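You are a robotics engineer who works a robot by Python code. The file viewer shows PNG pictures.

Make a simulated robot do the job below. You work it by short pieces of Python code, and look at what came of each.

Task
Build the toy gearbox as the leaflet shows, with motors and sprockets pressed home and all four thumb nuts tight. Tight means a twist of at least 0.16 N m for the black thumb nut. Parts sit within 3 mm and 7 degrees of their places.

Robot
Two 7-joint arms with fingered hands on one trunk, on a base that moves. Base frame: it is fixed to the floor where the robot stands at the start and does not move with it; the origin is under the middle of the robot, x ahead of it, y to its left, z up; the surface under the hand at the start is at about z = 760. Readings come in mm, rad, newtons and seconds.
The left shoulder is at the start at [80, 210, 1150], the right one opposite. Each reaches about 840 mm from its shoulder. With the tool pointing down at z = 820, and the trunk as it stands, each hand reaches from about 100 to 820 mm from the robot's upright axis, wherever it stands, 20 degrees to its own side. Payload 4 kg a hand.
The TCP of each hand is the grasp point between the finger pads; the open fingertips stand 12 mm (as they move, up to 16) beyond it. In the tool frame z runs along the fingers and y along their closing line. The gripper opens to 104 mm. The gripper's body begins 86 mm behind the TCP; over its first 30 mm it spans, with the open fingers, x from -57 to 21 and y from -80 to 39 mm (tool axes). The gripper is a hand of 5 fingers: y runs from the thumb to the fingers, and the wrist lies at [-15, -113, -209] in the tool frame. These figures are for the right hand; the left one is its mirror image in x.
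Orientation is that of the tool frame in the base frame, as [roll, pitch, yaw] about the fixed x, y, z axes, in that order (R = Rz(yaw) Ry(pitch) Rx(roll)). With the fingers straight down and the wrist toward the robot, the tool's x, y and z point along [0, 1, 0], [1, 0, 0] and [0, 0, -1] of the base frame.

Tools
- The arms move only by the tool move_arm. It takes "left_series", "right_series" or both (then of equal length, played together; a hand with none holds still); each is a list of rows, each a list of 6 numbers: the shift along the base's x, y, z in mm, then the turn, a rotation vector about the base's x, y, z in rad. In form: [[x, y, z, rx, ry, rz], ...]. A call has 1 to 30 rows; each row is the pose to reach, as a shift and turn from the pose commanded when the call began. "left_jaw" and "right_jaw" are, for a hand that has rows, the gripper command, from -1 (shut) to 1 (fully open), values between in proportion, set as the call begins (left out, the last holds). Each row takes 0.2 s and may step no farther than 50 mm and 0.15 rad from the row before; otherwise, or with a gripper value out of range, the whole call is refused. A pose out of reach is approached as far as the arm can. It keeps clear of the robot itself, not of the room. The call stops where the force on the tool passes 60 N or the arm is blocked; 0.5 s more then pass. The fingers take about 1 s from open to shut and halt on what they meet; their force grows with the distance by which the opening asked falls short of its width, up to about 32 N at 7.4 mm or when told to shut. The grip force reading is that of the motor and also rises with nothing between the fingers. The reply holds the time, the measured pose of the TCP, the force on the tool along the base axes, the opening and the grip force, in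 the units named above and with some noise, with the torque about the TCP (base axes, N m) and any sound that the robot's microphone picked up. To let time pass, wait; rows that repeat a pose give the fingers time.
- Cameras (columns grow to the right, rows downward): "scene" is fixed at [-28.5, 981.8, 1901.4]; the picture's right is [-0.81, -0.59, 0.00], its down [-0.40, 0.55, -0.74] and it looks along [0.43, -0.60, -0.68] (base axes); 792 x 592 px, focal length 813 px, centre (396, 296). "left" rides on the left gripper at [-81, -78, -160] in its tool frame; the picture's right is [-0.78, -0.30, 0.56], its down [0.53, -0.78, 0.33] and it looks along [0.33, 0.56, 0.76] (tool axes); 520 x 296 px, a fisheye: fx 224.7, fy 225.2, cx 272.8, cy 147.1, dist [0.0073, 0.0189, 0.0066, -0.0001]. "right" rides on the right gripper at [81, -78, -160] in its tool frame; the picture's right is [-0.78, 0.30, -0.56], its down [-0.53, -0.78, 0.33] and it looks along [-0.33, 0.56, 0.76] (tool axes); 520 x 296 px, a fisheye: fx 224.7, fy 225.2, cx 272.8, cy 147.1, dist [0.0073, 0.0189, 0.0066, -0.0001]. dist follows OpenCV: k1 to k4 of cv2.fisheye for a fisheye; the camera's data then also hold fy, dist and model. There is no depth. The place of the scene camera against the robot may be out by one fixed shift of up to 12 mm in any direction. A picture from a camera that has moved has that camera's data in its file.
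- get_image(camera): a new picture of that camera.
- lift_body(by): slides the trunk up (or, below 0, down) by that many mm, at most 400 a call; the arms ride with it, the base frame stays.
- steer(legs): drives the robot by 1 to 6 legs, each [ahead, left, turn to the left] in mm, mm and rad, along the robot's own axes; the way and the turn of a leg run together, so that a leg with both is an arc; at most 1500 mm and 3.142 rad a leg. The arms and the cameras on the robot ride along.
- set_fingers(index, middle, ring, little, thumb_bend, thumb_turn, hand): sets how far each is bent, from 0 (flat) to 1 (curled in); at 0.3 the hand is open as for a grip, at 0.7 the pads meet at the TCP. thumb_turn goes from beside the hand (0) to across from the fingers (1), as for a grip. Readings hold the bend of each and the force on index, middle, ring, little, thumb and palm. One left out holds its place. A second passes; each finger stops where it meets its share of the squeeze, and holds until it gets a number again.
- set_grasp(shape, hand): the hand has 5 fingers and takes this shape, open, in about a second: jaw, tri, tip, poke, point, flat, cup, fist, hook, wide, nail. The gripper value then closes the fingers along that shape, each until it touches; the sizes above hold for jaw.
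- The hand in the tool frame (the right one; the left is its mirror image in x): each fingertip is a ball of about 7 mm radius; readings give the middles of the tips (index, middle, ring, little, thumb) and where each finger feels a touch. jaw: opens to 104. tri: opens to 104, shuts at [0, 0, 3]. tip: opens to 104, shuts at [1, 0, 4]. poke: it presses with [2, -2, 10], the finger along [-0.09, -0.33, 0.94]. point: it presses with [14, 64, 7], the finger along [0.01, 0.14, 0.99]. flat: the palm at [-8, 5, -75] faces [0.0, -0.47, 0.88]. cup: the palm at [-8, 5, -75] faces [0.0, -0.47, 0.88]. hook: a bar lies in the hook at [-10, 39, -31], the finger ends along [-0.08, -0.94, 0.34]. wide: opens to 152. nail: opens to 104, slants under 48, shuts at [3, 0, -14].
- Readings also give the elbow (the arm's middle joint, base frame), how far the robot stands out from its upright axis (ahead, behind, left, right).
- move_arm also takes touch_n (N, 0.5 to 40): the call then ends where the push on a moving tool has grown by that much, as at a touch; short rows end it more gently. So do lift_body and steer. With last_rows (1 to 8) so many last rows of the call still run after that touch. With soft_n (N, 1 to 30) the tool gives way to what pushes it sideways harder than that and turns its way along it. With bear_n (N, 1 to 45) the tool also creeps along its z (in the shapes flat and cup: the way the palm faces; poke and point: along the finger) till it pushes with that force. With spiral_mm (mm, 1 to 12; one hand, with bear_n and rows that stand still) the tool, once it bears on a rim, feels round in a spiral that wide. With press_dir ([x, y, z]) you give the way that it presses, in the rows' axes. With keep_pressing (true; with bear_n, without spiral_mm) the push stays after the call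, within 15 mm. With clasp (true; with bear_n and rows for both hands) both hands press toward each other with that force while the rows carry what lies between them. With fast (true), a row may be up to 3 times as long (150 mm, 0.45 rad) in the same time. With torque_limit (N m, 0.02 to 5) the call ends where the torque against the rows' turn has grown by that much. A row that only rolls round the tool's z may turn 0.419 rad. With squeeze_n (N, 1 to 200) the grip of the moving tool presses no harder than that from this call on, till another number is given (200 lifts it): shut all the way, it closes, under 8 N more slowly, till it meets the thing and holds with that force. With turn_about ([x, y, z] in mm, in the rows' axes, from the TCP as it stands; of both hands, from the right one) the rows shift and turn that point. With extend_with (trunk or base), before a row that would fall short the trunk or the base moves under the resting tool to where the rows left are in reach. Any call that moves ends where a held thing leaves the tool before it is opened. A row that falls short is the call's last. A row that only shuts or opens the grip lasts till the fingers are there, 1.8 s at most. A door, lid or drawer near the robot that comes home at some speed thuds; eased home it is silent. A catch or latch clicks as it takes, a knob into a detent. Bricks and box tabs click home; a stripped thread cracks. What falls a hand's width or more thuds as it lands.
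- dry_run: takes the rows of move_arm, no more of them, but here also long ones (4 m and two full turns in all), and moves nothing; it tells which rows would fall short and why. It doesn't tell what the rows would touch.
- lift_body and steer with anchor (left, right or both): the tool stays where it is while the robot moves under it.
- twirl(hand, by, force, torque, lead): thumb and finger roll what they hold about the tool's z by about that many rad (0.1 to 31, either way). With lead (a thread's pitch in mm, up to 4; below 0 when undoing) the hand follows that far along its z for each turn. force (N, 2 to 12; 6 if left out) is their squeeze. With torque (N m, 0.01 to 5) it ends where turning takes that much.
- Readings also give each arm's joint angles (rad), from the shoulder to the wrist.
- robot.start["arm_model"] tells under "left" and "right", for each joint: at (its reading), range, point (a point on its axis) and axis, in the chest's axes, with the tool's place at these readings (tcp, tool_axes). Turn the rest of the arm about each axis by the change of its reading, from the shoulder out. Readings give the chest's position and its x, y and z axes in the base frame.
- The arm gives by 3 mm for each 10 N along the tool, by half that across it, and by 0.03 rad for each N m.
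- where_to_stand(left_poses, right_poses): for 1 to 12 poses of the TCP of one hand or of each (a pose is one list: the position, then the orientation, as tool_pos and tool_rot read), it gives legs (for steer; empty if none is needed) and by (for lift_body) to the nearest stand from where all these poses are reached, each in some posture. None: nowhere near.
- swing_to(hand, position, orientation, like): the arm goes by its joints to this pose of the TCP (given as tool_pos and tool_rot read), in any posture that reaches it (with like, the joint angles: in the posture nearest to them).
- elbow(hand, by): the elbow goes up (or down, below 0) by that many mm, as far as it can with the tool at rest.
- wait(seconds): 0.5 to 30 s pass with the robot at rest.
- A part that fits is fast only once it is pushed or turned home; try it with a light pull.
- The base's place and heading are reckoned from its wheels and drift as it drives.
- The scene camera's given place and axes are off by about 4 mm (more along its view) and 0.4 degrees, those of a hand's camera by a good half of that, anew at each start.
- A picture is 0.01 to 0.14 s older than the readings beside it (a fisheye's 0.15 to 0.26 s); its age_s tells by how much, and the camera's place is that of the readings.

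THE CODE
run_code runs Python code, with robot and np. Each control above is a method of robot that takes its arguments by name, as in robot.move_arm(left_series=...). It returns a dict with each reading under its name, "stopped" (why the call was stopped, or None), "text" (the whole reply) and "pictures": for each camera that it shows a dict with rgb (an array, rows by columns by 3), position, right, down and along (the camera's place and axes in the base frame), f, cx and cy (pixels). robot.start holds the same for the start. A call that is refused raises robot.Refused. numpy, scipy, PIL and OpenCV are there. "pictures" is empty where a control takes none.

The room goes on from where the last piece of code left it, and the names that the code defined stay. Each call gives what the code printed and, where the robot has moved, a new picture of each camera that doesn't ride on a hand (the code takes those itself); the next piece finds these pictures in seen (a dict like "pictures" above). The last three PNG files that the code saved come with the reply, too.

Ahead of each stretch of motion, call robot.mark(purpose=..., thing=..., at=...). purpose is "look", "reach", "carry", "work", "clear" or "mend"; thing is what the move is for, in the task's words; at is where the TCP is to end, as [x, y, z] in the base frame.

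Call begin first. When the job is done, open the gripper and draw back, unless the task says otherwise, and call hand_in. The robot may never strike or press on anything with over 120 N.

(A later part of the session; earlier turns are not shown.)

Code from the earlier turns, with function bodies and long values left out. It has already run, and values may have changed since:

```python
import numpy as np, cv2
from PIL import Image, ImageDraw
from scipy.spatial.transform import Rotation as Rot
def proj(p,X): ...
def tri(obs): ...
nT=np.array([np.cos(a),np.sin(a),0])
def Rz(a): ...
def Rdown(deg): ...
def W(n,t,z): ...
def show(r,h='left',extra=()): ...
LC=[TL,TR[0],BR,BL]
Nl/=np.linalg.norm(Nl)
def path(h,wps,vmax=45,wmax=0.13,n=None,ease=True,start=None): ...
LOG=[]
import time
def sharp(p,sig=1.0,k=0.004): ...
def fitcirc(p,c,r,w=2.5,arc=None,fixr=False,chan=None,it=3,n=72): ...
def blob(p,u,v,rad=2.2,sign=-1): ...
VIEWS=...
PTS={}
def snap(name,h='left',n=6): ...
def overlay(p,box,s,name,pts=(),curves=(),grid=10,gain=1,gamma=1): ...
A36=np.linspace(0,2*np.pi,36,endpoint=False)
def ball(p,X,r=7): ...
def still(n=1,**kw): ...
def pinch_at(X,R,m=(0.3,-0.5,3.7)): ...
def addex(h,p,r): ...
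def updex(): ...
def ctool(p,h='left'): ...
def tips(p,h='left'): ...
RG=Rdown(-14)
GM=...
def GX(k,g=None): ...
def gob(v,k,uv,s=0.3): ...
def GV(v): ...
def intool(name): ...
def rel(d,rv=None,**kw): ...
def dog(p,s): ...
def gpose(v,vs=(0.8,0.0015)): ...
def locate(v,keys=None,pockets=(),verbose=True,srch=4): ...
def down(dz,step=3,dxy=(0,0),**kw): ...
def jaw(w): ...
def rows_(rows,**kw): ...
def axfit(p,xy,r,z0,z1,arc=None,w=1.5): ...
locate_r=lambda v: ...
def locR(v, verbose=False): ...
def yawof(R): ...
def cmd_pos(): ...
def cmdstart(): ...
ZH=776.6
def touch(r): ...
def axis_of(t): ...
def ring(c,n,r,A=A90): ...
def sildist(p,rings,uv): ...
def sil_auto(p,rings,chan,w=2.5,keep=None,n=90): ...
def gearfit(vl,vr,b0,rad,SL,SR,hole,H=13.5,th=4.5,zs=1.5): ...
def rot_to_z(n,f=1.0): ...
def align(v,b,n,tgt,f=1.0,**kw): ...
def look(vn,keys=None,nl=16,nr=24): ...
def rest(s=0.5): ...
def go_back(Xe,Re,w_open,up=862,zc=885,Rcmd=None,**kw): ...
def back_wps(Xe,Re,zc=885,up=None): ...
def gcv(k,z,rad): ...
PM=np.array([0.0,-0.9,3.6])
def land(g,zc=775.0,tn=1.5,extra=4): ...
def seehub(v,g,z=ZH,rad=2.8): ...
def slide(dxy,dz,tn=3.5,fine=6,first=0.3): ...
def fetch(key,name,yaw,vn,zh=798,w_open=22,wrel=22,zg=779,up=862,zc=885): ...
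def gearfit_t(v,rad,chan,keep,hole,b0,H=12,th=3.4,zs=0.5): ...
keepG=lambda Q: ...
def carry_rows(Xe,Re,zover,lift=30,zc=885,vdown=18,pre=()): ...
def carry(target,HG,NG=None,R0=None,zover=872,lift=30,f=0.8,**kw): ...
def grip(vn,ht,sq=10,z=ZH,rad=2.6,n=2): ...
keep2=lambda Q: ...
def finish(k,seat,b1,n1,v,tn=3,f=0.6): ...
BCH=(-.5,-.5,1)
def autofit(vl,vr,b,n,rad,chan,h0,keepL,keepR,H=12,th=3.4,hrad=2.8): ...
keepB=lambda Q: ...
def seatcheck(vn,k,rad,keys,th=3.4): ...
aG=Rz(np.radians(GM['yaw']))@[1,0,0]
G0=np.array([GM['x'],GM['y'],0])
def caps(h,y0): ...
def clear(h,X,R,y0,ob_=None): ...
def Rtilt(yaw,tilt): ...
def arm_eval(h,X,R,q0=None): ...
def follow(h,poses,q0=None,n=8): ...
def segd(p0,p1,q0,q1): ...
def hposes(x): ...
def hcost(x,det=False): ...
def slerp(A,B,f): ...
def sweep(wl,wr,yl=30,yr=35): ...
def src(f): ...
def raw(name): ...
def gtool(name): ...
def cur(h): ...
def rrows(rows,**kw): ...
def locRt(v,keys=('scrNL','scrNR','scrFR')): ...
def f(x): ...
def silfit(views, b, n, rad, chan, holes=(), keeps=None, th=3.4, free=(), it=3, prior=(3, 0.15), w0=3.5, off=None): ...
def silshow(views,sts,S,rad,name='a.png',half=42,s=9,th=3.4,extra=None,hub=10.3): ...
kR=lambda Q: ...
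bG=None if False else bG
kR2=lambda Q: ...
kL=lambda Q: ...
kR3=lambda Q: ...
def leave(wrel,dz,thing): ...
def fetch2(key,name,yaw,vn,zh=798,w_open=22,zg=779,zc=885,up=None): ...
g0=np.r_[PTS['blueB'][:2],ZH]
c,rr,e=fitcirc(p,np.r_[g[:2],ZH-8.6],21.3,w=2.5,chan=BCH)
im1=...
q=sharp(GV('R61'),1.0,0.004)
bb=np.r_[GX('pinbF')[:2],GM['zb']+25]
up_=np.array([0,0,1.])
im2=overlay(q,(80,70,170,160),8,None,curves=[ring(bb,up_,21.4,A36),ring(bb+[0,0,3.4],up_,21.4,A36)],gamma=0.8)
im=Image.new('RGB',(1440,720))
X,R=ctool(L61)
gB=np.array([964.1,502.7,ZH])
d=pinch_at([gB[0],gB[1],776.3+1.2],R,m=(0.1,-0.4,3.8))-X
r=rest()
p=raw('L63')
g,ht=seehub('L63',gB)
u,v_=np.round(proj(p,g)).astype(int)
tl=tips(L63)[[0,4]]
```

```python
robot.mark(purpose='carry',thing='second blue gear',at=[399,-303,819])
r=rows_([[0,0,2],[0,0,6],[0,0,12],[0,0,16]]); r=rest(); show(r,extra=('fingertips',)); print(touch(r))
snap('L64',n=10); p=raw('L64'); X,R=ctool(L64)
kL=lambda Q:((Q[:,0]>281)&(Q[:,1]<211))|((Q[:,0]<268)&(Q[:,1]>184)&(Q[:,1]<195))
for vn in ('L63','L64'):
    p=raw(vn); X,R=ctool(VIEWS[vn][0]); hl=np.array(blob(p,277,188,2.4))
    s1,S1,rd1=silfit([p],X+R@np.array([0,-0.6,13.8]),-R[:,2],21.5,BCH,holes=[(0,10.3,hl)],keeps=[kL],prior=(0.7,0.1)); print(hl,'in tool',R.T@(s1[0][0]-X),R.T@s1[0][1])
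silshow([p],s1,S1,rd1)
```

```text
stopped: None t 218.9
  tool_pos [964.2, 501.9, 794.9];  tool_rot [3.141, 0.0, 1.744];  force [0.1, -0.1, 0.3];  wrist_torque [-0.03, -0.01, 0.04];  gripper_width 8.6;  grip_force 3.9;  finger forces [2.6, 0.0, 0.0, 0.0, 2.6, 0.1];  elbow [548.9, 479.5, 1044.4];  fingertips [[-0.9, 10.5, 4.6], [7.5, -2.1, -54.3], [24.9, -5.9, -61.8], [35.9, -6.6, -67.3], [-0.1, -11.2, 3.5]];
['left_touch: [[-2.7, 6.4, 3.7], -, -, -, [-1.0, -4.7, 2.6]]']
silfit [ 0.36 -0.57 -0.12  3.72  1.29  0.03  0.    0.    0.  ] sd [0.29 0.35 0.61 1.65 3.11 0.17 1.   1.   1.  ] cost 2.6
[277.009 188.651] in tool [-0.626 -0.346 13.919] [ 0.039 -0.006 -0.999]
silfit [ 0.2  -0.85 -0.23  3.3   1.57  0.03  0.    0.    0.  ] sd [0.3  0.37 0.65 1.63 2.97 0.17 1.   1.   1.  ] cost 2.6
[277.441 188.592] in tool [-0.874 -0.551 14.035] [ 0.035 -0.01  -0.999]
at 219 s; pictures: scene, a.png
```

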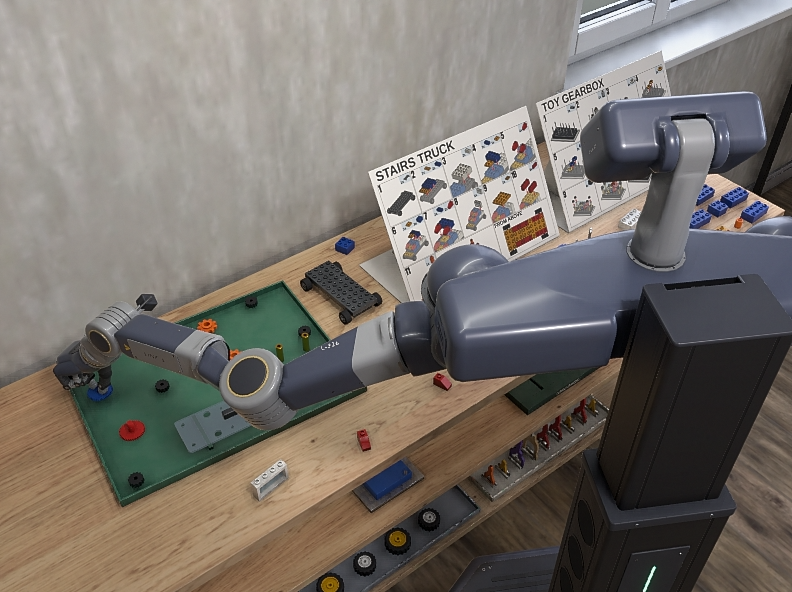

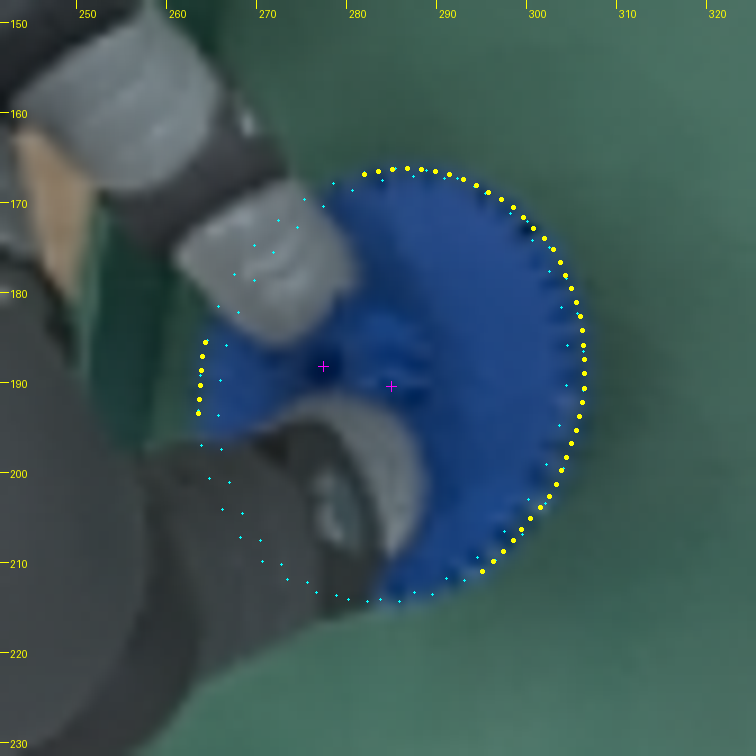

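```python
def shift(a,b,box,up=8):
    A=a['rgb'][box[1]:box[3],box[0]:box[2]]@np.array(BCH); B=b['rgb'][box[1]-3:box[3]+3,box[0]-3:box[2]+3]@np.array(BCH)
    A=cv2.resize(A.astype(np.float32),None,fx=up,fy=up,interpolation=cv2.INTER_CUBIC); B=cv2.resize(B.astype(np.float32),None,fx=up,fy=up,interpolation=cv2.INTER_CUBIC)
    m=cv2.matchTemplate(B,A,cv2.TM_CCOEFF_NORMED); j,i=np.unravel_index(m.argmax(),m.shape); return i/up-3,j/up-3,round(float(m.max()),3)
r=rest(1.5); show(r,extra=('fingertips',)); print(touch(r)); snap('L65',n=10)
print(shift(L63,L64,(284,162,312,216),16),shift(L64,L65,(284,162,312,216),16))
```

```text
stopped: None t 220.4
  tool_pos [964.2, 501.9, 794.8];  tool_rot [3.141, 0.0, 1.744];  force [0.1, -0.1, -0.2];  wrist_torque [0.01, 0.01, -0.01];  gripper_width 7.8;  grip_force 3.6;  finger forces [2.9, 0.1, 0.0, 0.0, 2.9, 0.1];  elbow [548.9, 479.5, 1044.4];  fingertips [[-0.9, 10.5, 4.6], [7.5, -2.1, -54.3], [24.9, -5.9, -61.8], [35.9, -6.6, -67.3], [-1.5, -10.8, 2.7]];
['left_touch: [[-1.9, 6.2, 4.3], -, -, -, [-1.0, -5.1, 3.7]]']
(np.float64(0.25), np.float64(0.25), 0.995) (np.float64(0.75), np.float64(-0.625), 0.995)
at 220 s; pictures: scene
```

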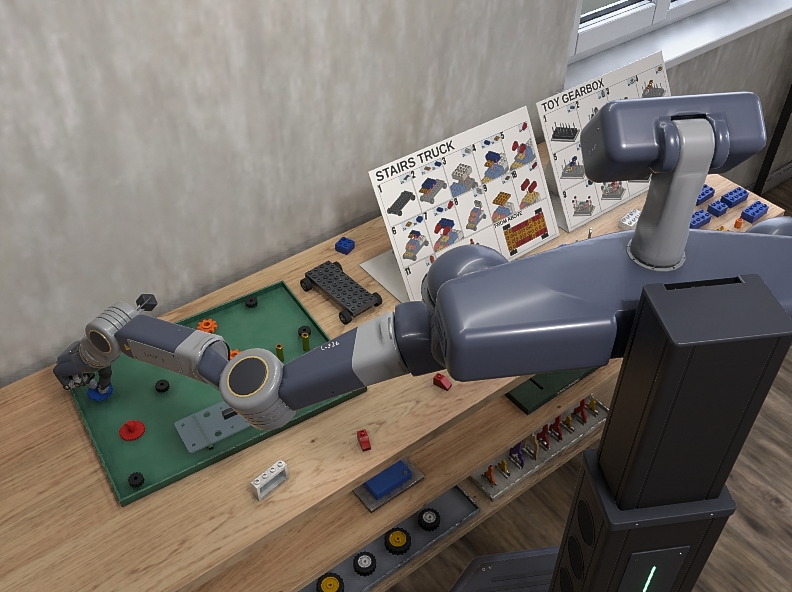

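```python
ims=[overlay(raw(v),(255,160,312,220),9,None,gamma=0.7,gain=1.3,grid=5) for v in ('L63','L64','L65')]
im=Image.new('RGB',(513*3,540)); [im.paste(a_,(513*i,0)) for i,a_ in enumerate(ims)]; im.save('a.png')
def shiftg(a,b,box,up=16,chan=(1,1,1)):
    A=a['rgb'][box[1]:box[3],box[0]:box[2]]@np.array(chan,float); B=b['rgb'][box[1]-3:box[3]+3,box[0]-3:box[2]+3]@np.array(chan,float)
    A=cv2.resize(A.astype(np.float32),None,fx=up,fy=up,interpolation=cv2.INTER_CUBIC); B=cv2.resize(B.astype(np.float32),None,fx=up,fy=up,interpolation=cv2.INTER_CUBIC)
    m=cv2.matchTemplate(B,A,cv2.TM_CCOEFF_NORMED); j,i=np.unravel_index(m.argmax(),m.shape); return float(i/up-3),float(j/up-3),round(float(m.max()),3)
for a_,b_ in ((L63,L64),(L64,L65)):
    print('index',shiftg(a_,b_,(262,165,283,187),chan=(1,0,0)),'thumb',shiftg(a_,b_,(270,190,291,212),chan=(1,0,0)),'hole',shiftg(a_,b_,(274,185,282,191)))
```

```text
index (0.625, -0.125, 0.99) thumb (-0.0625, 0.1875, 0.976) hole (0.375, 0.0, 0.963)
index (0.0, 0.0, 0.997) thumb (1.0, -0.8125, 0.969) hole (0.625, -0.5625, 0.971)
at 220 s; pictures: a.png
```

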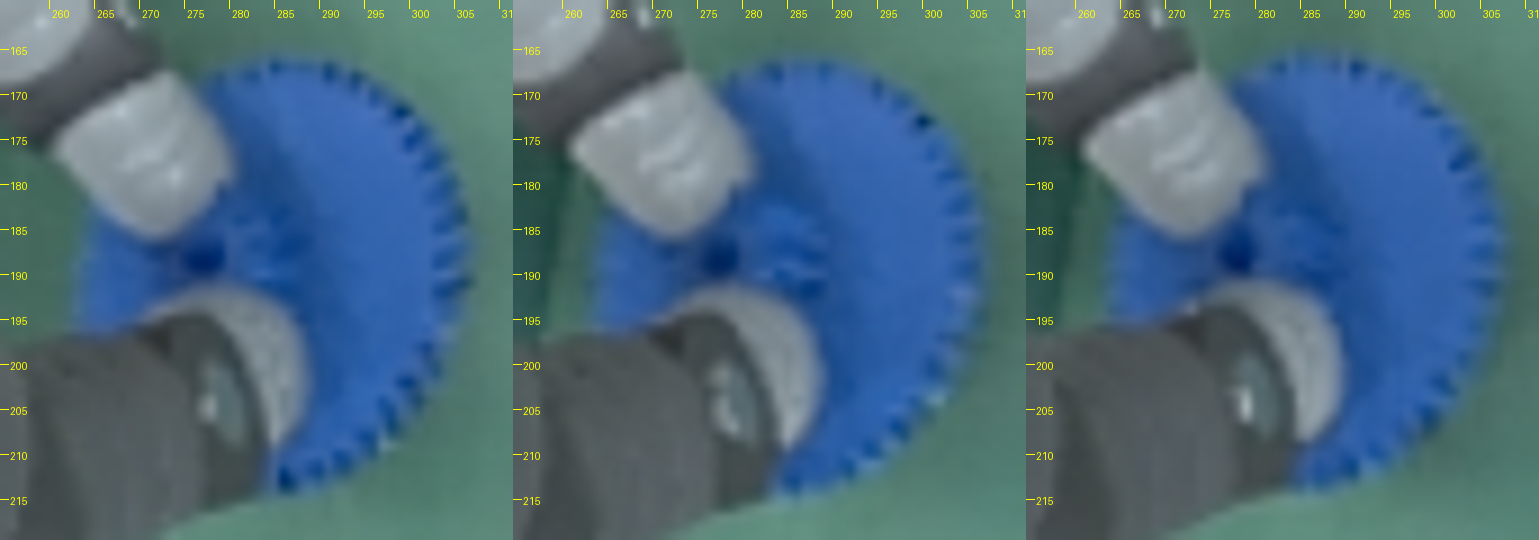

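```python
r=rest(1.5); show(r,extra=('fingertips',)); print(touch(r)); snap('L66',n=10)
a_,b_=L65,L66
print('gear',shift(a_,b_,(284,162,312,216),16),'index',shiftg(a_,b_,(262,165,283,187),chan=(1,0,0)),'thumb',shiftg(a_,b_,(270,190,291,212),chan=(1,0,0)),'hole',shiftg(a_,b_,(274,185,282,191)))
p=raw('L66'); X,R=ctool(L66); hl=np.array(blob(p,278,187.6,2.4))
s1,S1,rd1=silfit([p],X+R@np.array([-1.2,-0.3,14.0]),-R[:,2],21.5,BCH,holes=[(0,10.3,hl)],keeps=[kL],prior=(0.7,0.1)); print(hl,'in tool',R.T@(s1[0][0]-X),R.T@s1[0][1])
```

```text
stopped: None t 221.9
  tool_pos [964.2, 501.9, 794.8];  tool_rot [3.141, 0.0, 1.744];  force [1.0, -0.5, 0.2];  wrist_torque [-0.03, 0.01, -0.02];  gripper_width 7.8;  grip_force 3.1;  finger forces [2.8, 0.0, 0.0, 0.0, 2.8, 0.0];  elbow [548.9, 479.5, 1044.4];  fingertips [[-0.9, 10.5, 4.6], [7.5, -2.1, -54.3], [24.9, -5.9, -61.8], [35.9, -6.6, -67.3], [-1.5, -10.8, 2.7]];
['left_touch: [[-2.0, 6.6, 4.3], -, -, -, [-2.0, -4.4, 4.1]]']
gear (np.float64(0.0), np.float64(0.0), 0.999) index (0.0, 0.0, 0.998) thumb (0.0, 0.0, 0.995) hole (0.0, -0.125, 0.985)
silfit [ 0.21 -0.26 -0.09  2.34  5.49 -0.02  0.    0.    0.  ] sd [0.29 0.33 0.58 1.68 3.42 0.16 1.   1.   1.  ] cost 2.7
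[278.062 188.348] in tool [-1.494 -0.136 14.09 ] [ 0.032 -0.05  -0.998]
at 222 s; pictures: scene
```

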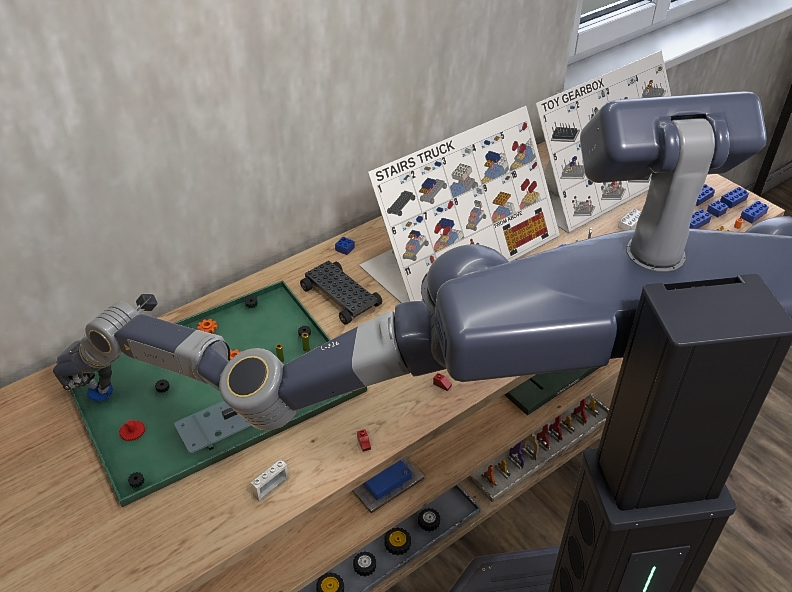

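```python
HG=np.array([-1.45,-0.1,15.8]); NG=np.array([0.03,-0.03,-1]); NG/=np.linalg.norm(NG)
KN=['scrNL','scrNR','postNR','postFR','pinrN','pinrF']
r=carry(GX('pinbN')+[0,0,5],HG,NG,zover=878,lift=22,zc=890); print(touch(r))
T,R=look('67',KN); b=T+R@HG; n=R@NG; print(b-GX('pinbN'),n)
pl=GV('L67'); q=sharp(GV('R67'),1.0,0.01); hl=np.array(blob(pl,278,188.2,2.4)); print(hl)
u,v_=proj(q,b); kR3=lambda Q:(abs(Q[:,0]-u)>8)|(Q[:,1]>v_+2)
sts,S,rd=silfit([pl,q],b+1.7*n,n,21.5,BCH,holes=[(0,10.3,hl)],keeps=[kL,kR3],prior=(0.7,0.1),off=0.7)
bm,n1=sts[0]; b1=bm-1.7*n1; print(b1-GX('pinbN'),n1,'in tool',R.T@(b1-T),R.T@n1)
silshow([pl,q],sts,S,rd,half=32,s=12)
```

```text
stopped: None t 227.5
  tool_pos [425.9, -213.8, 889.8];  tool_rot [-3.122, -0.022, 1.289];  force [0.1, 0.3, -0.4];  wrist_torque [0.02, 0.01, -0.02];  gripper_width 0.0;  grip_force 7.9;  finger forces [0.0, 0.1, 0.0, 0.0, 0.1, 0.1];  elbow [514.4, 61.0, 1075.7];  fingertips [[-1.9, 1.6, 2.9], [9.2, -3.6, -49.9], [25.2, -7.6, -57.6], [36.2, -8.2, -65.6], [0.7, -9.1, 4.1]];
[]
L67 delta [ 0.69 -0.03  0.63] [0.4 0.5 0.3] {'scrNL': [-0.0, -0.1], 'scrNR': [0.0, -0.0], 'postNR': [-0.1, 0.0], 'postFR': [-0.0, 0.1], 'pinrN': [-0.0, -0.1], 'pinrF': [0.2, 0.4]}
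[27.42  88.011 39.094] [-0.007  0.011  1.   ]
[276.053 192.129]
silfit [-1.69  3.13  0.49  2.86  2.28  1.72  0.17 -1.28 -0.07] sd [0.43 0.29 0.66 1.35 1.04 0.21 0.71 0.92 0.53] cost 40.5
[25.766 91.089 39.591] [-0.03   0.04   0.999] in tool [ 1.06  -2.549 15.406] [ 0.051 -0.06  -0.997]
at 228 s; pictures: scene, a.png
```

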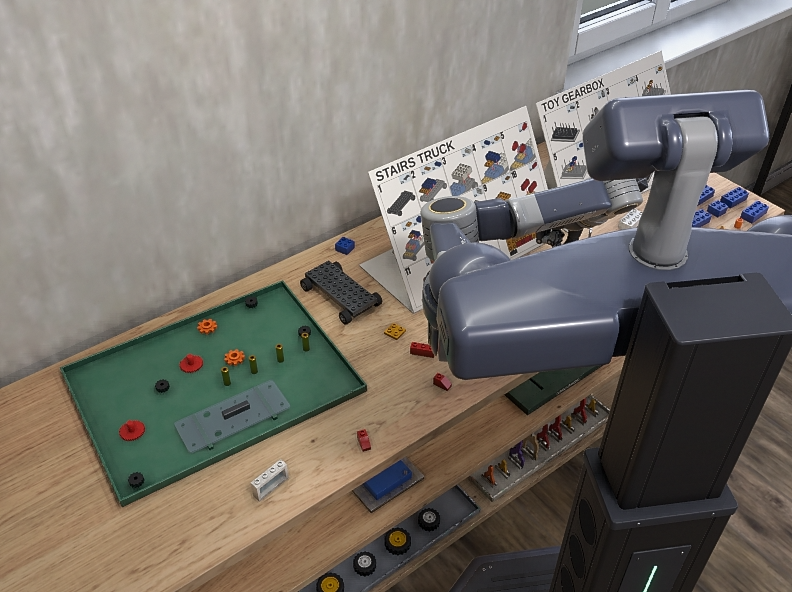

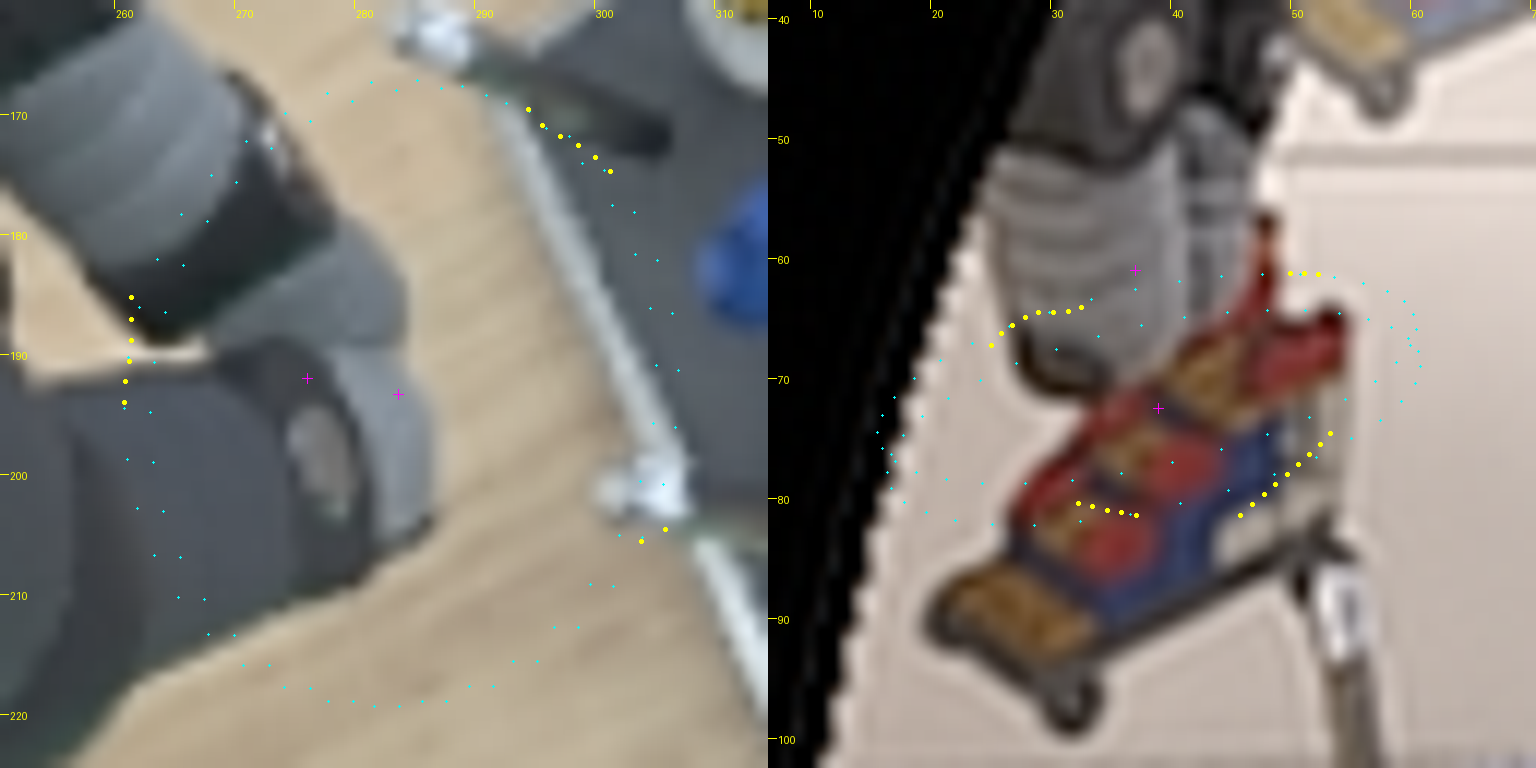

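```python
print([l for l in LOG[-1]['text'].split('\n') if not l.startswith(('right_','chest','trunk','stands'))])
Image.fromarray(np.clip(np.vstack([L67['rgb'],R67['rgb']]),0,255).astype(np.uint8)).resize((1300,1480),Image.BICUBIC).save('a.png')
overlay(GV('L67'),(275,100,405,230),9,'b.png',gamma=0.8)
```

```text
['time: 227.0', 'left_tool_pos: [427.3, -214.0, 890.6]', 'left_tool_rot: [-3.119, -0.02, 1.291]', 'left_force: [0.4, 0.0, 0.0]', 'left_wrist_torque: [-0.01, -0.01, -0.02]', 'left_gripper_width: 0.0', 'left_grip_force: 3.6', 'left_shape: tip', 'left_bend: [0.66, 0.93, 0.95, 0.96, 0.7, 1.0]', 'left_finger forces: [0.0, 0.1, 0.0, 0.0, 0.0, 0.1]', 'left_fingertips: [[-1.3, 6.5, 4.9], [8.8, -3.7, -46.6], [24.8, -6.6, -54.9], [37.1, -7.9, -62.1], [-0.2, -5.0, 2.6]]', 'left_joint angles: [-0.187, 1.349, -1.421, 1.23, 0.707, -1.838, 1.805]', 'left_elbow: [515.9, 59.9, 1080.2]', "left joints allow a turn about the tool's z of: [3.142, -1.047]", 'robot x, y, heading: [132.2, 203.0, -0.802]', 'stopped in row 24 (left hand): the held thing left the tool; the commanded pose is now the measured one']
at 228 s; pictures: a.png, b.png
```

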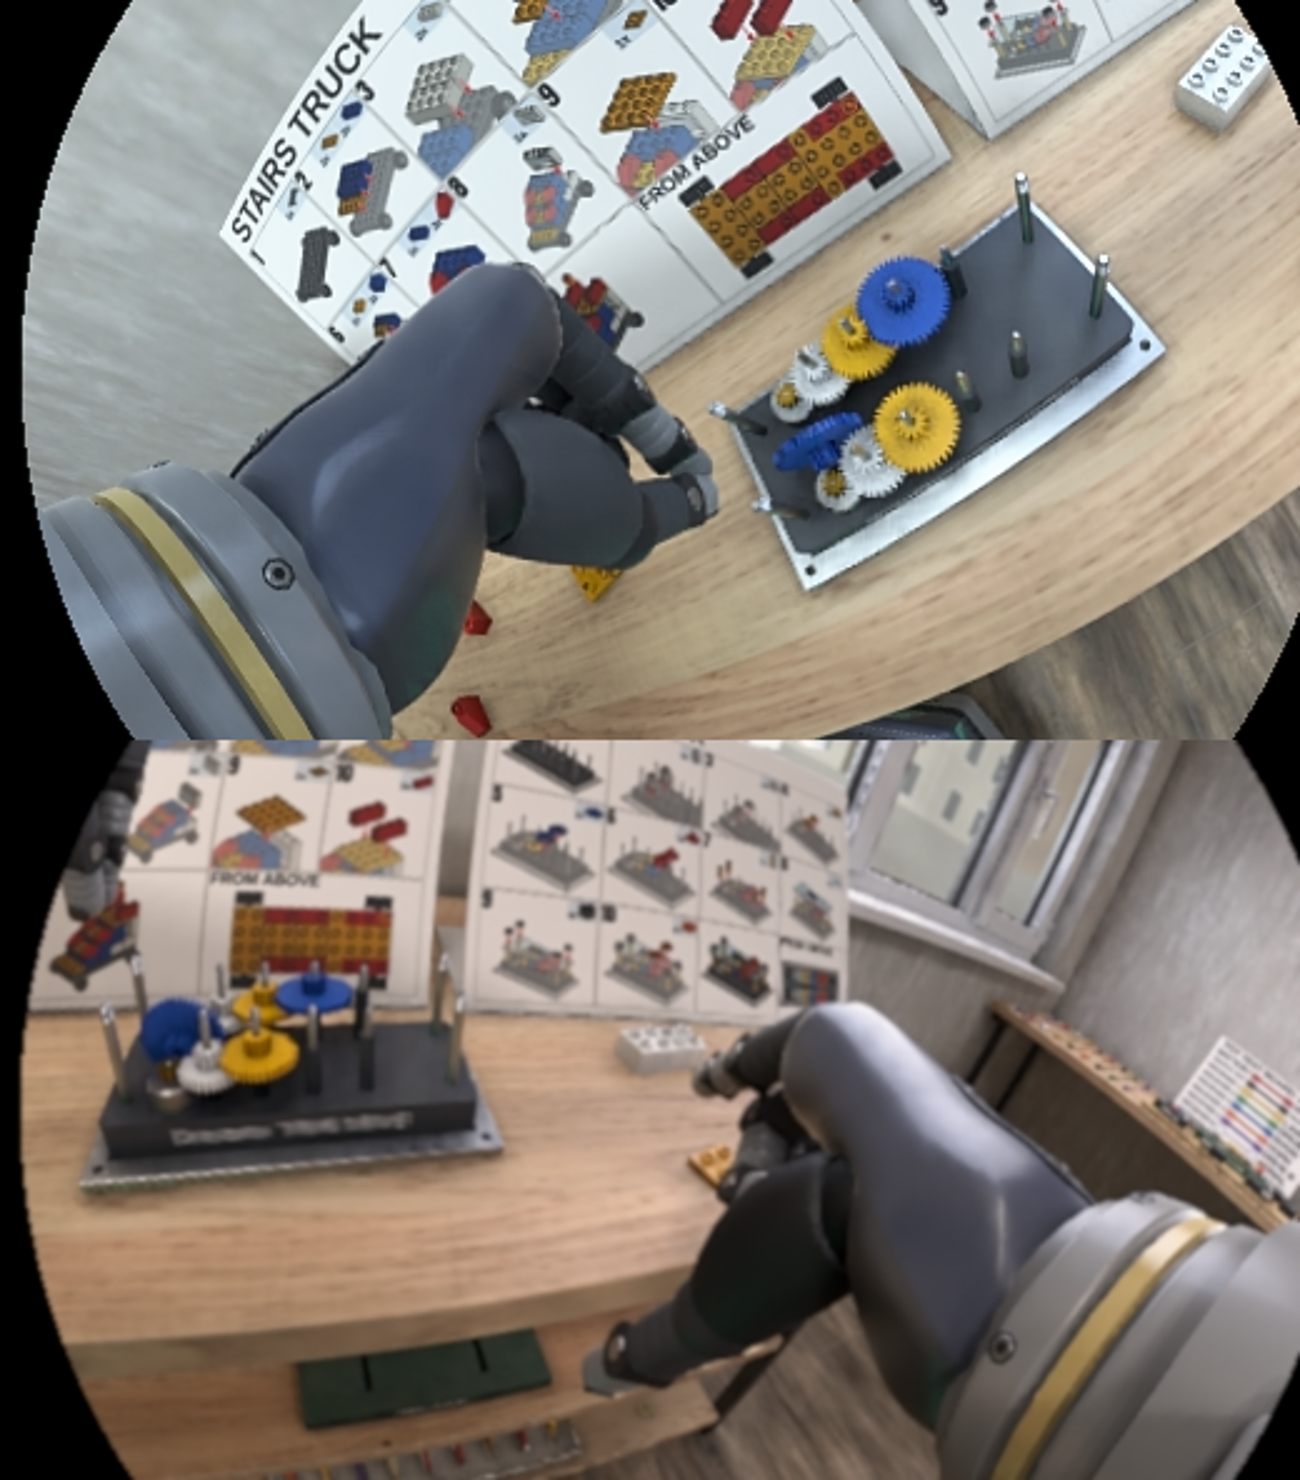

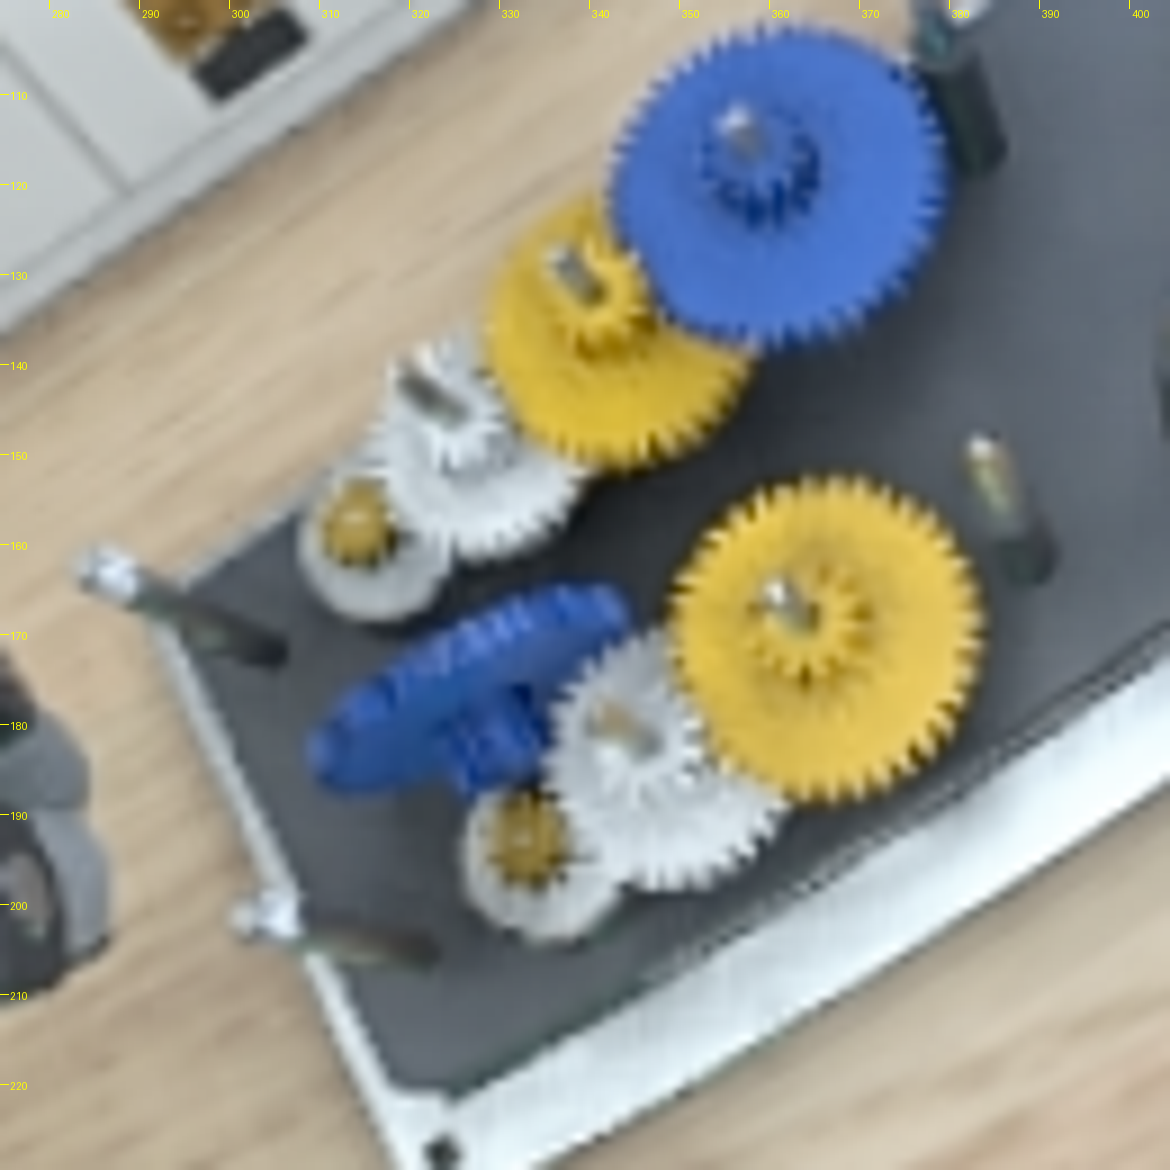

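```python
pl=GV('L67'); q=sharp(GV('R67'),1.0,0.01)
c0,e=tri([(pl,326.5,176),(q,71,116)])[:2]; print(c0,e,(c0-G0)@aG,(c0-G0)@bG,c0[2]-GM['zb'])
n0=-aG*0.95+np.array([0,0,0.0]); n0/=np.linalg.norm(n0)
def cvs(b,n,rad=21.4): return [ring(b-1.7*n,n,rad,A36),ring(b+1.7*n,n,rad,A36),ring(b+10.3*n,n,6.3,A36)]
im1=overlay(pl,(300,150,360,210),12,None,curves=cvs(c0,n0),gamma=0.7,grid=5); im2=overlay(sharp(GV('R67'),1.0,0.004),(42,88,102,148),12,None,curves=cvs(c0,n0),gamma=0.7,grid=5)
im=Image.new('RGB',(1440,720)); im.paste(im1,(0,0)); im.paste(im2,(720,0)); im.save('a.png')
```

```text
[ 432.74  -241.806  814.749] [array([-0.6,  0.5]), array([ 0.7, -0. ])] -6.673284874843503 55.51945921984067 25.625425719897862
at 228 s; pictures: a.png
```

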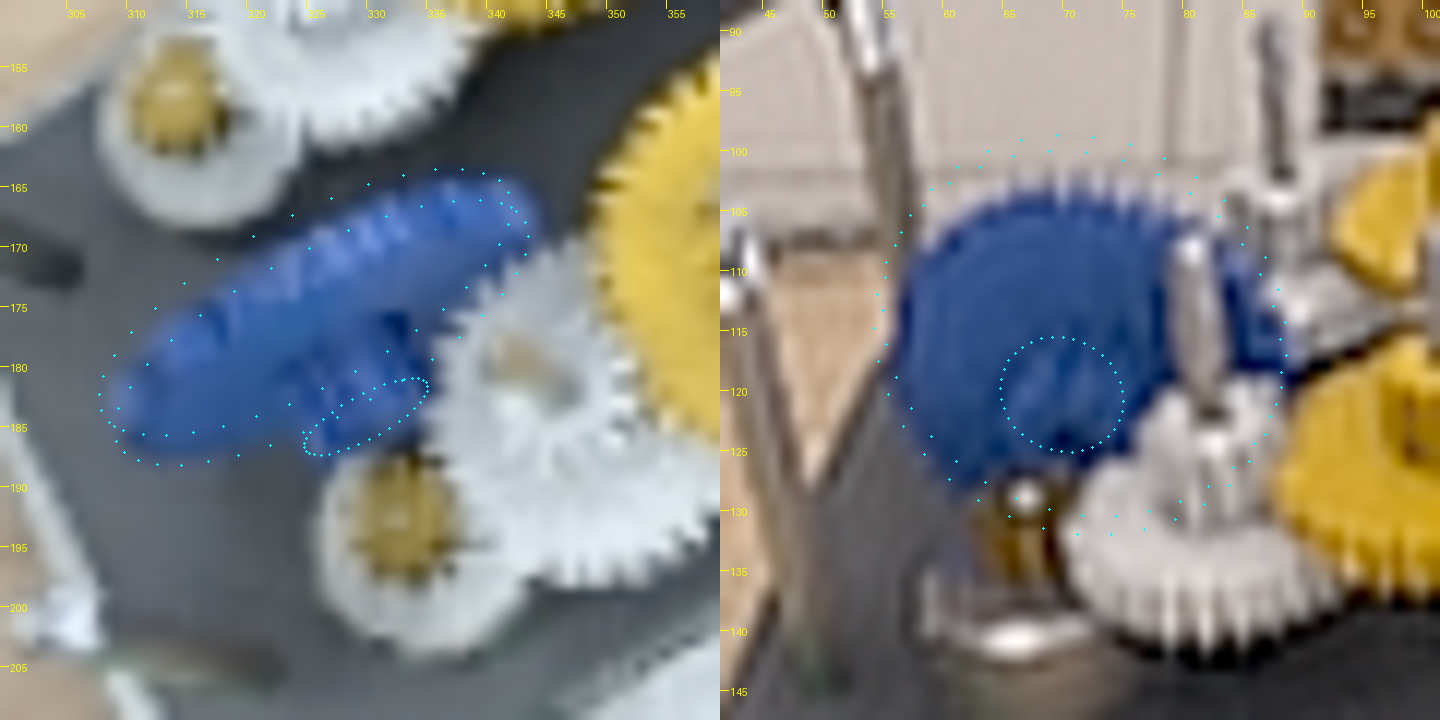

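```python
b0=np.r_[(G0-6.5*aG+55*bG)[:2],GM['zb']+21.5]; n0=-aG+np.array([0,0,-0.1]); n0/=np.linalg.norm(n0)
kL2=lambda Q:~((Q[:,0]>322)&(Q[:,1]>170+ (345-Q[:,0])*0.35))
kR4=lambda Q:((Q[:,1]<128)&(Q[:,0]<78)&((Q[:,1]<110)|(Q[:,0]<62)))|((Q[:,0]>83)&(Q[:,1]<116))
sts,S,rd=silfit([pl,q],b0,n0,21.5,BCH,holes=[],keeps=[kL2,kR4],prior=(3,0.3),off=0.6,it=4)
bS,nS=sts[0]; print('a,b,h',(bS-G0)@aG,(bS-G0)@bG,bS[2]-GM['zb'],'n',nS@aG,nS@bG,nS[2])
silshow([pl,q],sts,S,rd,half=30,s=12,extra=[[ring(bS+10.3*nS,nS,6.3,A36)]]*2)
```

```text
silfit [ 1.11  0.39 -0.72  1.76 -3.53  0.13 -0.07 -0.29 -0.25] sd [0.48 0.24 0.95 1.   1.39 0.17 0.59 0.29 0.63] cost 4.5
a,b,h -5.5133536608573275 55.64031203156732 20.781671955599904 n -0.9973123642541735 0.02479108790042262 -0.06894526863000976
at 228 s; pictures: a.png
```

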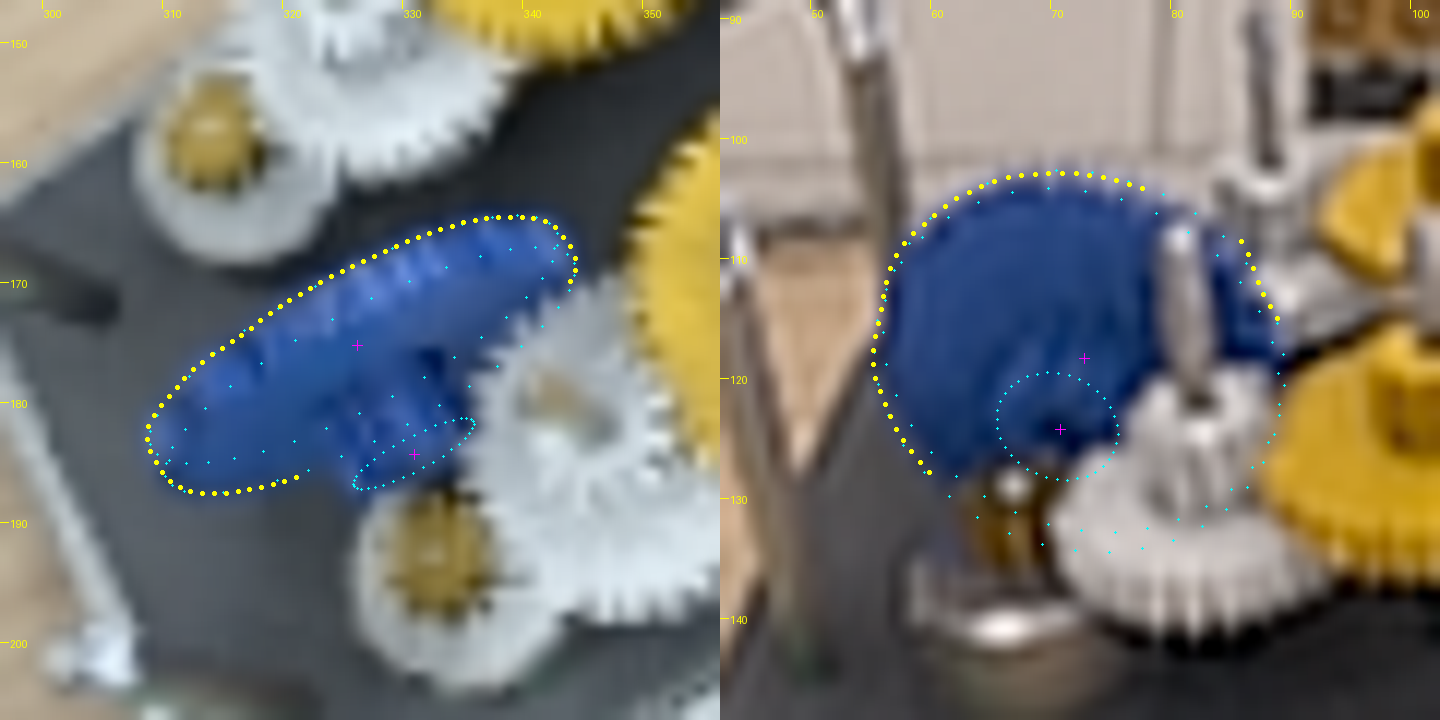

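```python
RHO=15.5
def pickR(phi):
    y=-nS; z=np.array([0,0,-1.]); z=z-(z@y)*y; z/=np.linalg.norm(z); z=Rot.from_rotvec(y*np.radians(phi)).apply(z); R=np.c_[np.cross(y,z),y,z]
    return bS-R@np.array([0,-0.5,3.7+RHO]),R
gR=np.array([0,-0.5,3.7+RHO])
for phi in (-30,-20,-10,0,10,20,30):
    X,R=pickR(phi); q_,e,mg,pts=arm_eval('right',X,R); print(phi,round(e,1),round(mg,2),round(clear('right',X,R,15),1),R[:,2].round(2))
def hposes2(x):
    XPk,RPk=pickR(x[7]); H=W(x[0],x[1],x[2]); RR=Rot.from_rotvec(x[3:6]/200).as_matrix()@Rz(np.radians(-50))@RPk
    zl=RR[:,1]; yl=Rot.from_rotvec(zl*x[6]/200).apply(RR[:,0]); RL=np.c_[np.cross(yl,zl),yl,zl]
    return H,(H-RR@gR,RR),(H-RL@[0,-0.7,3.6],RL),(XPk,RPk)
qRp=arm_eval('right',*pickR(0))[0]
def hcost2(x,det=False):
    H,(XR,RR),(XL,RL),(XPk,RPk)=hposes2(x)
    qR,eR,mR,pR=arm_eval('right',XR,RR,qRp); qL,eL,mL,pL=arm_eval('left',XL,RL)
    A,ra=caps('right',7); A=XR+A@RR.T; B_,rb=caps('left',34); B_=XL+B_@RL.T
    hh=(np.linalg.norm(A[:,None]-B_[None],axis=2)-ra[:,None]-rb[None]); big=hh[(ra>12)][:,(rb>12)].min()
    P=np.vstack([A,B_,pR[3],pL[3]]); rr=np.r_[ra,rb,62,62]
    tb=np.where(P@nT+rr>340,P[:,2]-rr-760,300).min(); lf=((P-LC[3])@Nl-rr)[P[:,2]<1090].min()
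    gb=np.where((np.abs((P-G0)@aG)<50+rr)&(np.abs((P-G0)@bG)<100+rr),P[:,2]-rr-842,300).min()
    ang=np.linalg.norm(Rot.from_matrix(RR@RPk.T).as_rotvec())**2+np.linalg.norm(Rot.from_matrix(RL@RG.T).as_rotvec())**2
    c=eR+eL+300*max(0,.3-mR)+300*max(0,.3-mL)+max(0,55-tb)+max(0,60-lf)+max(0,30-gb)+max(0,50-big)+3*max(0,12-hh.min())+max(0,470-x[0])*.5+0.1*(x[2]-880)+10*ang+max(0,abs(x[6])-60)+0.02*abs(x[1]+20)+2*max(0,abs(x[7])-12)
    if det: return dict(c=round(c),x=x.round(),e=(round(eR,1),round(eL,1)),m=(round(mR,2),round(mL,2)),tb=round(tb),lf=round(lf),gb=round(gb),hh=round(hh.min()),big=round(big),u=(-RR[:,1]).round(2),qR=qR.round(2),qL=qL.round(2),eR=pR[3].round(),eL=pL[3].round(),ang=round(ang,2))
    return c
t0=time.time(); print(hcost2(np.array([480,-20,930,0,0,0,0,0.]),True), time.time()-t0)
```

```text
-30 0.1 0.74 -3.1 [-0.07 -0.5  -0.86]
-20 0.0 0.69 2.8 [-0.03 -0.35 -0.94]
-10 0.0 0.64 8.4 [ 0.02 -0.19 -0.98]
0 0.2 0.59 5.3 [ 0.07 -0.02 -1.  ]
10 0.0 0.54 0.7 [ 0.11  0.15 -0.98]
20 0.0 0.5 -4.0 [ 0.15  0.31 -0.94]
30 0.0 0.46 -8.5 [ 0.19  0.47 -0.86]
{'c': 231, 'x': array([480., -20., 930.,   0.,   0.,   0.,   0.,   0.]), 'e': (np.float64(0.0), np.float64(13.1)), 'm': (np.float64(0.02), np.float64(0.0)), 'tb': 84, 'lf': 165, 'gb': 147, 'hh': 20, 'big': 58, 'u': array([-0.42,  0.91, -0.07]), 'qR': array([-0.52,  0.72, -0.2 ,  1.74, -0.52, -1.99,  0.71]), 'qL': array([-1.11,  0.12,  0.12,  1.61, -1.57, -1.29,  3.  ]), 'eR': array([208., -54., 909.]), 'eL': array([327., 277., 848.]), 'ang': np.float64(3.8)} 0.045359134674072266
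at 228 s; pictures: none, as the robot has not moved
```

```python
import scipy.optimize as so
res=[]; t0=time.time()
rng=np.random.default_rng(1)
for x0 in ([480,-20,950,0,0,60,0,-8],[480,-20,950,-100,30,60,0,-8],[480,-40,950,100,-30,60,-30,-8]):
    x0=np.array(x0,float); sim=np.vstack([x0]+[x0+np.eye(8)[i]*[30,50,30,70,70,70,40,4][i] for i in range(8)])
    o=so.minimize(hcost2,x0,method='Nelder-Mead',options=dict(initial_simplex=sim,maxfev=450,xatol=2,fatol=0.5)); res.append(o); print(hcost2(o.x,True),round(time.time()-t0))
```

```text
{'c': 32, 'x': array([560., -97., 899., 157., -82., -24.,   9.,  -3.]), 'e': (np.float64(0.0), np.float64(0.0)), 'm': (np.float64(0.3), np.float64(0.3)), 'tb': 105, 'lf': 89, 'gb': 30, 'hh': 21, 'big': 59, 'u': array([-0.4 ,  0.79,  0.46]), 'qR': array([-0.2 ,  0.83,  0.22,  1.31,  0.24, -1.71,  0.76]), 'qL': array([ 0.02,  1.14, -1.91,  1.38, -0.33, -1.66,  2.7 ]), 'eR': array([ 207., -113.,  930.]), 'eL': array([ 543.,  112., 1028.]), 'ang': np.float64(2.9)} 2
{'c': 77, 'x': array([ 472.,  -16.,  927.,  123., -104.,   90.,   24.,   -8.]), 'e': (np.float64(0.0), np.float64(0.0)), 'm': (np.float64(0.26), np.float64(0.2)), 'tb': 58, 'lf': 190, 'gb': 108, 'hh': 21, 'big': 60, 'u': array([-0.79,  0.61,  0.09]), 'qR': array([-0.2 ,  0.53,  0.13,  1.86,  0.48, -1.75,  0.42]), 'qL': array([-0.72,  0.36, -0.48,  1.18, -1.74, -1.8 ,  2.44]), 'eR': array([147., -74., 879.]), 'eL': array([349., 204., 861.]), 'ang': np.float64(3.1)} 4
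{'c': 112, 'x': array([539., -27., 898., 113., -66.,  37.,   2.,  -4.]), 'e': (np.float64(0.2), np.float64(0.0)), 'm': (np.float64(0.31), np.float64(0.03)), 'tb': 66, 'lf': 111, 'gb': 84, 'hh': 21, 'big': 58, 'u': array([-0.61,  0.76,  0.24]), 'qR': array([-0.31,  0.71,  0.08,  1.55,  0.18, -1.7 ,  0.63]), 'qL': array([ 0.  ,  0.85, -1.74,  1.35, -0.68, -1.98,  2.84]), 'eR': array([192., -84., 907.]), 'eL': array([508., 143., 953.]), 'ang': np.float64(2.77)} 6
at 228 s; pictures: none, as the robot has not moved
```

```python
x0=res[0].x.copy(); 
f2=lambda x:hcost2(x)+max(0,912-x[2])+0.3*max(0,x[0]-545)+abs(x[7]+7)
sim=np.vstack([x0]+[x0+np.eye(8)[i]*[-20,20,20,30,30,30,20,-4][i] for i in range(8)])
o=so.minimize(f2,x0,method='Nelder-Mead',options=dict(initial_simplex=sim,maxfev=900,xatol=1,fatol=0.2)); print(hcost2(o.x,True)); xh=o.x
H,(XRh,RRh),(XLh,RLh),(XP,RP)=hposes2(xh); uH=-RRh[:,1]; XLp=XLh+55*uH; print(H,XP,XRh,XLh,XLp)
def dist(L,Rg,yl=34,yr=15):
    A,ra=caps('right',yr); A=Rg[0]+A@Rg[1].T; B_,rb=caps('left',yl); B_=L[0]+B_@L[1].T
    P=np.vstack([A,B_]); rr=np.r_[ra,rb]
    return np.round([(np.linalg.norm(A[:,None]-B_[None],axis=2)-ra[:,None]-rb[None]).min(),clear('left',*L,yl),clear('right',*Rg,yr),(P[:,2]-rr-760).min(),((P-LC[3])@Nl-rr)[P[:,2]<1090].min()])
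for n_,t_,z_ in ((520,20,930),(520,50,930),(540,60,920),(540,90,920),(560,60,900)):
    Xw=W(n_,t_,z_); print(n_,t_,z_,dist((Xw,RLh),(XP,RP)),dist((Xw,RLh),(XP+[0,0,60],RP)),[np.round(v,2) for v in arm_eval('left',Xw,RLh)[:3]])
```

```text
{'c': 37, 'x': array([ 545., -104.,  913.,  149., -110.,  -29.,   21.,   -7.]), 'e': (np.float64(0.0), np.float64(0.0)), 'm': (np.float64(0.3), np.float64(0.3)), 'tb': 96, 'lf': 111, 'gb': 39, 'hh': 21, 'big': 60, 'u': array([-0.38,  0.84,  0.39]), 'qR': array([-0.2 ,  0.75,  0.23,  1.48,  0.24, -1.71,  0.79]), 'qL': array([ 0.02,  1.15, -1.97,  1.4 , -0.43, -1.67,  2.7 ]), 'eR': array([ 193., -104.,  915.]), 'eL': array([ 544.,  110., 1033.]), 'ang': np.float64(3.21)}
[ 493.07  -254.444  912.87 ] [ 433.718 -239.513  828.954] [ 484.469 -265.208  926.251] [ 492.244 -251.406  914.751] [ 471.548 -205.31   936.472]
520 20 930 [ 41. 102.   8.  56. 119.] [ 46. 102.  42. 111. 140.] [array([ 0.33,  1.19, -2.22,  1.86, -0.54, -1.9 ,  2.71]), np.float64(0.0), np.float64(0.11)]
520 50 930 [ 65. 127.   8.  56. 119.] [ 69. 127.  42. 111. 140.] [array([ 0.42,  1.2 , -2.3 ,  1.94, -0.59, -1.92,  2.74]), np.float64(0.01), np.float64(0.09)]
540 60 920 [ 65. 130.   8.  56. 118.] [ 74. 130.  42. 101. 118.] [array([ 0.51,  1.19, -2.32,  1.91, -0.65, -1.83,  2.76]), np.float64(0.03), np.float64(0.18)]
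540 90 920 [ 93. 158.   8.  56. 118.] [101. 158.  42. 101. 118.] [array([ 0.61,  1.2 , -2.4 ,  1.98, -0.7 , -1.84,  2.79]), np.float64(0.26), np.float64(0.16)]
560 60 900 [ 60. 125.   8.  56.  91.] [ 79. 125.  42.  81.  91.] [array([ 0.56,  1.15, -2.33,  1.83, -0.69, -1.74,  2.79]), np.float64(0.07), np.float64(0.21)]
at 228 s; pictures: none, as the robot has not moved
```

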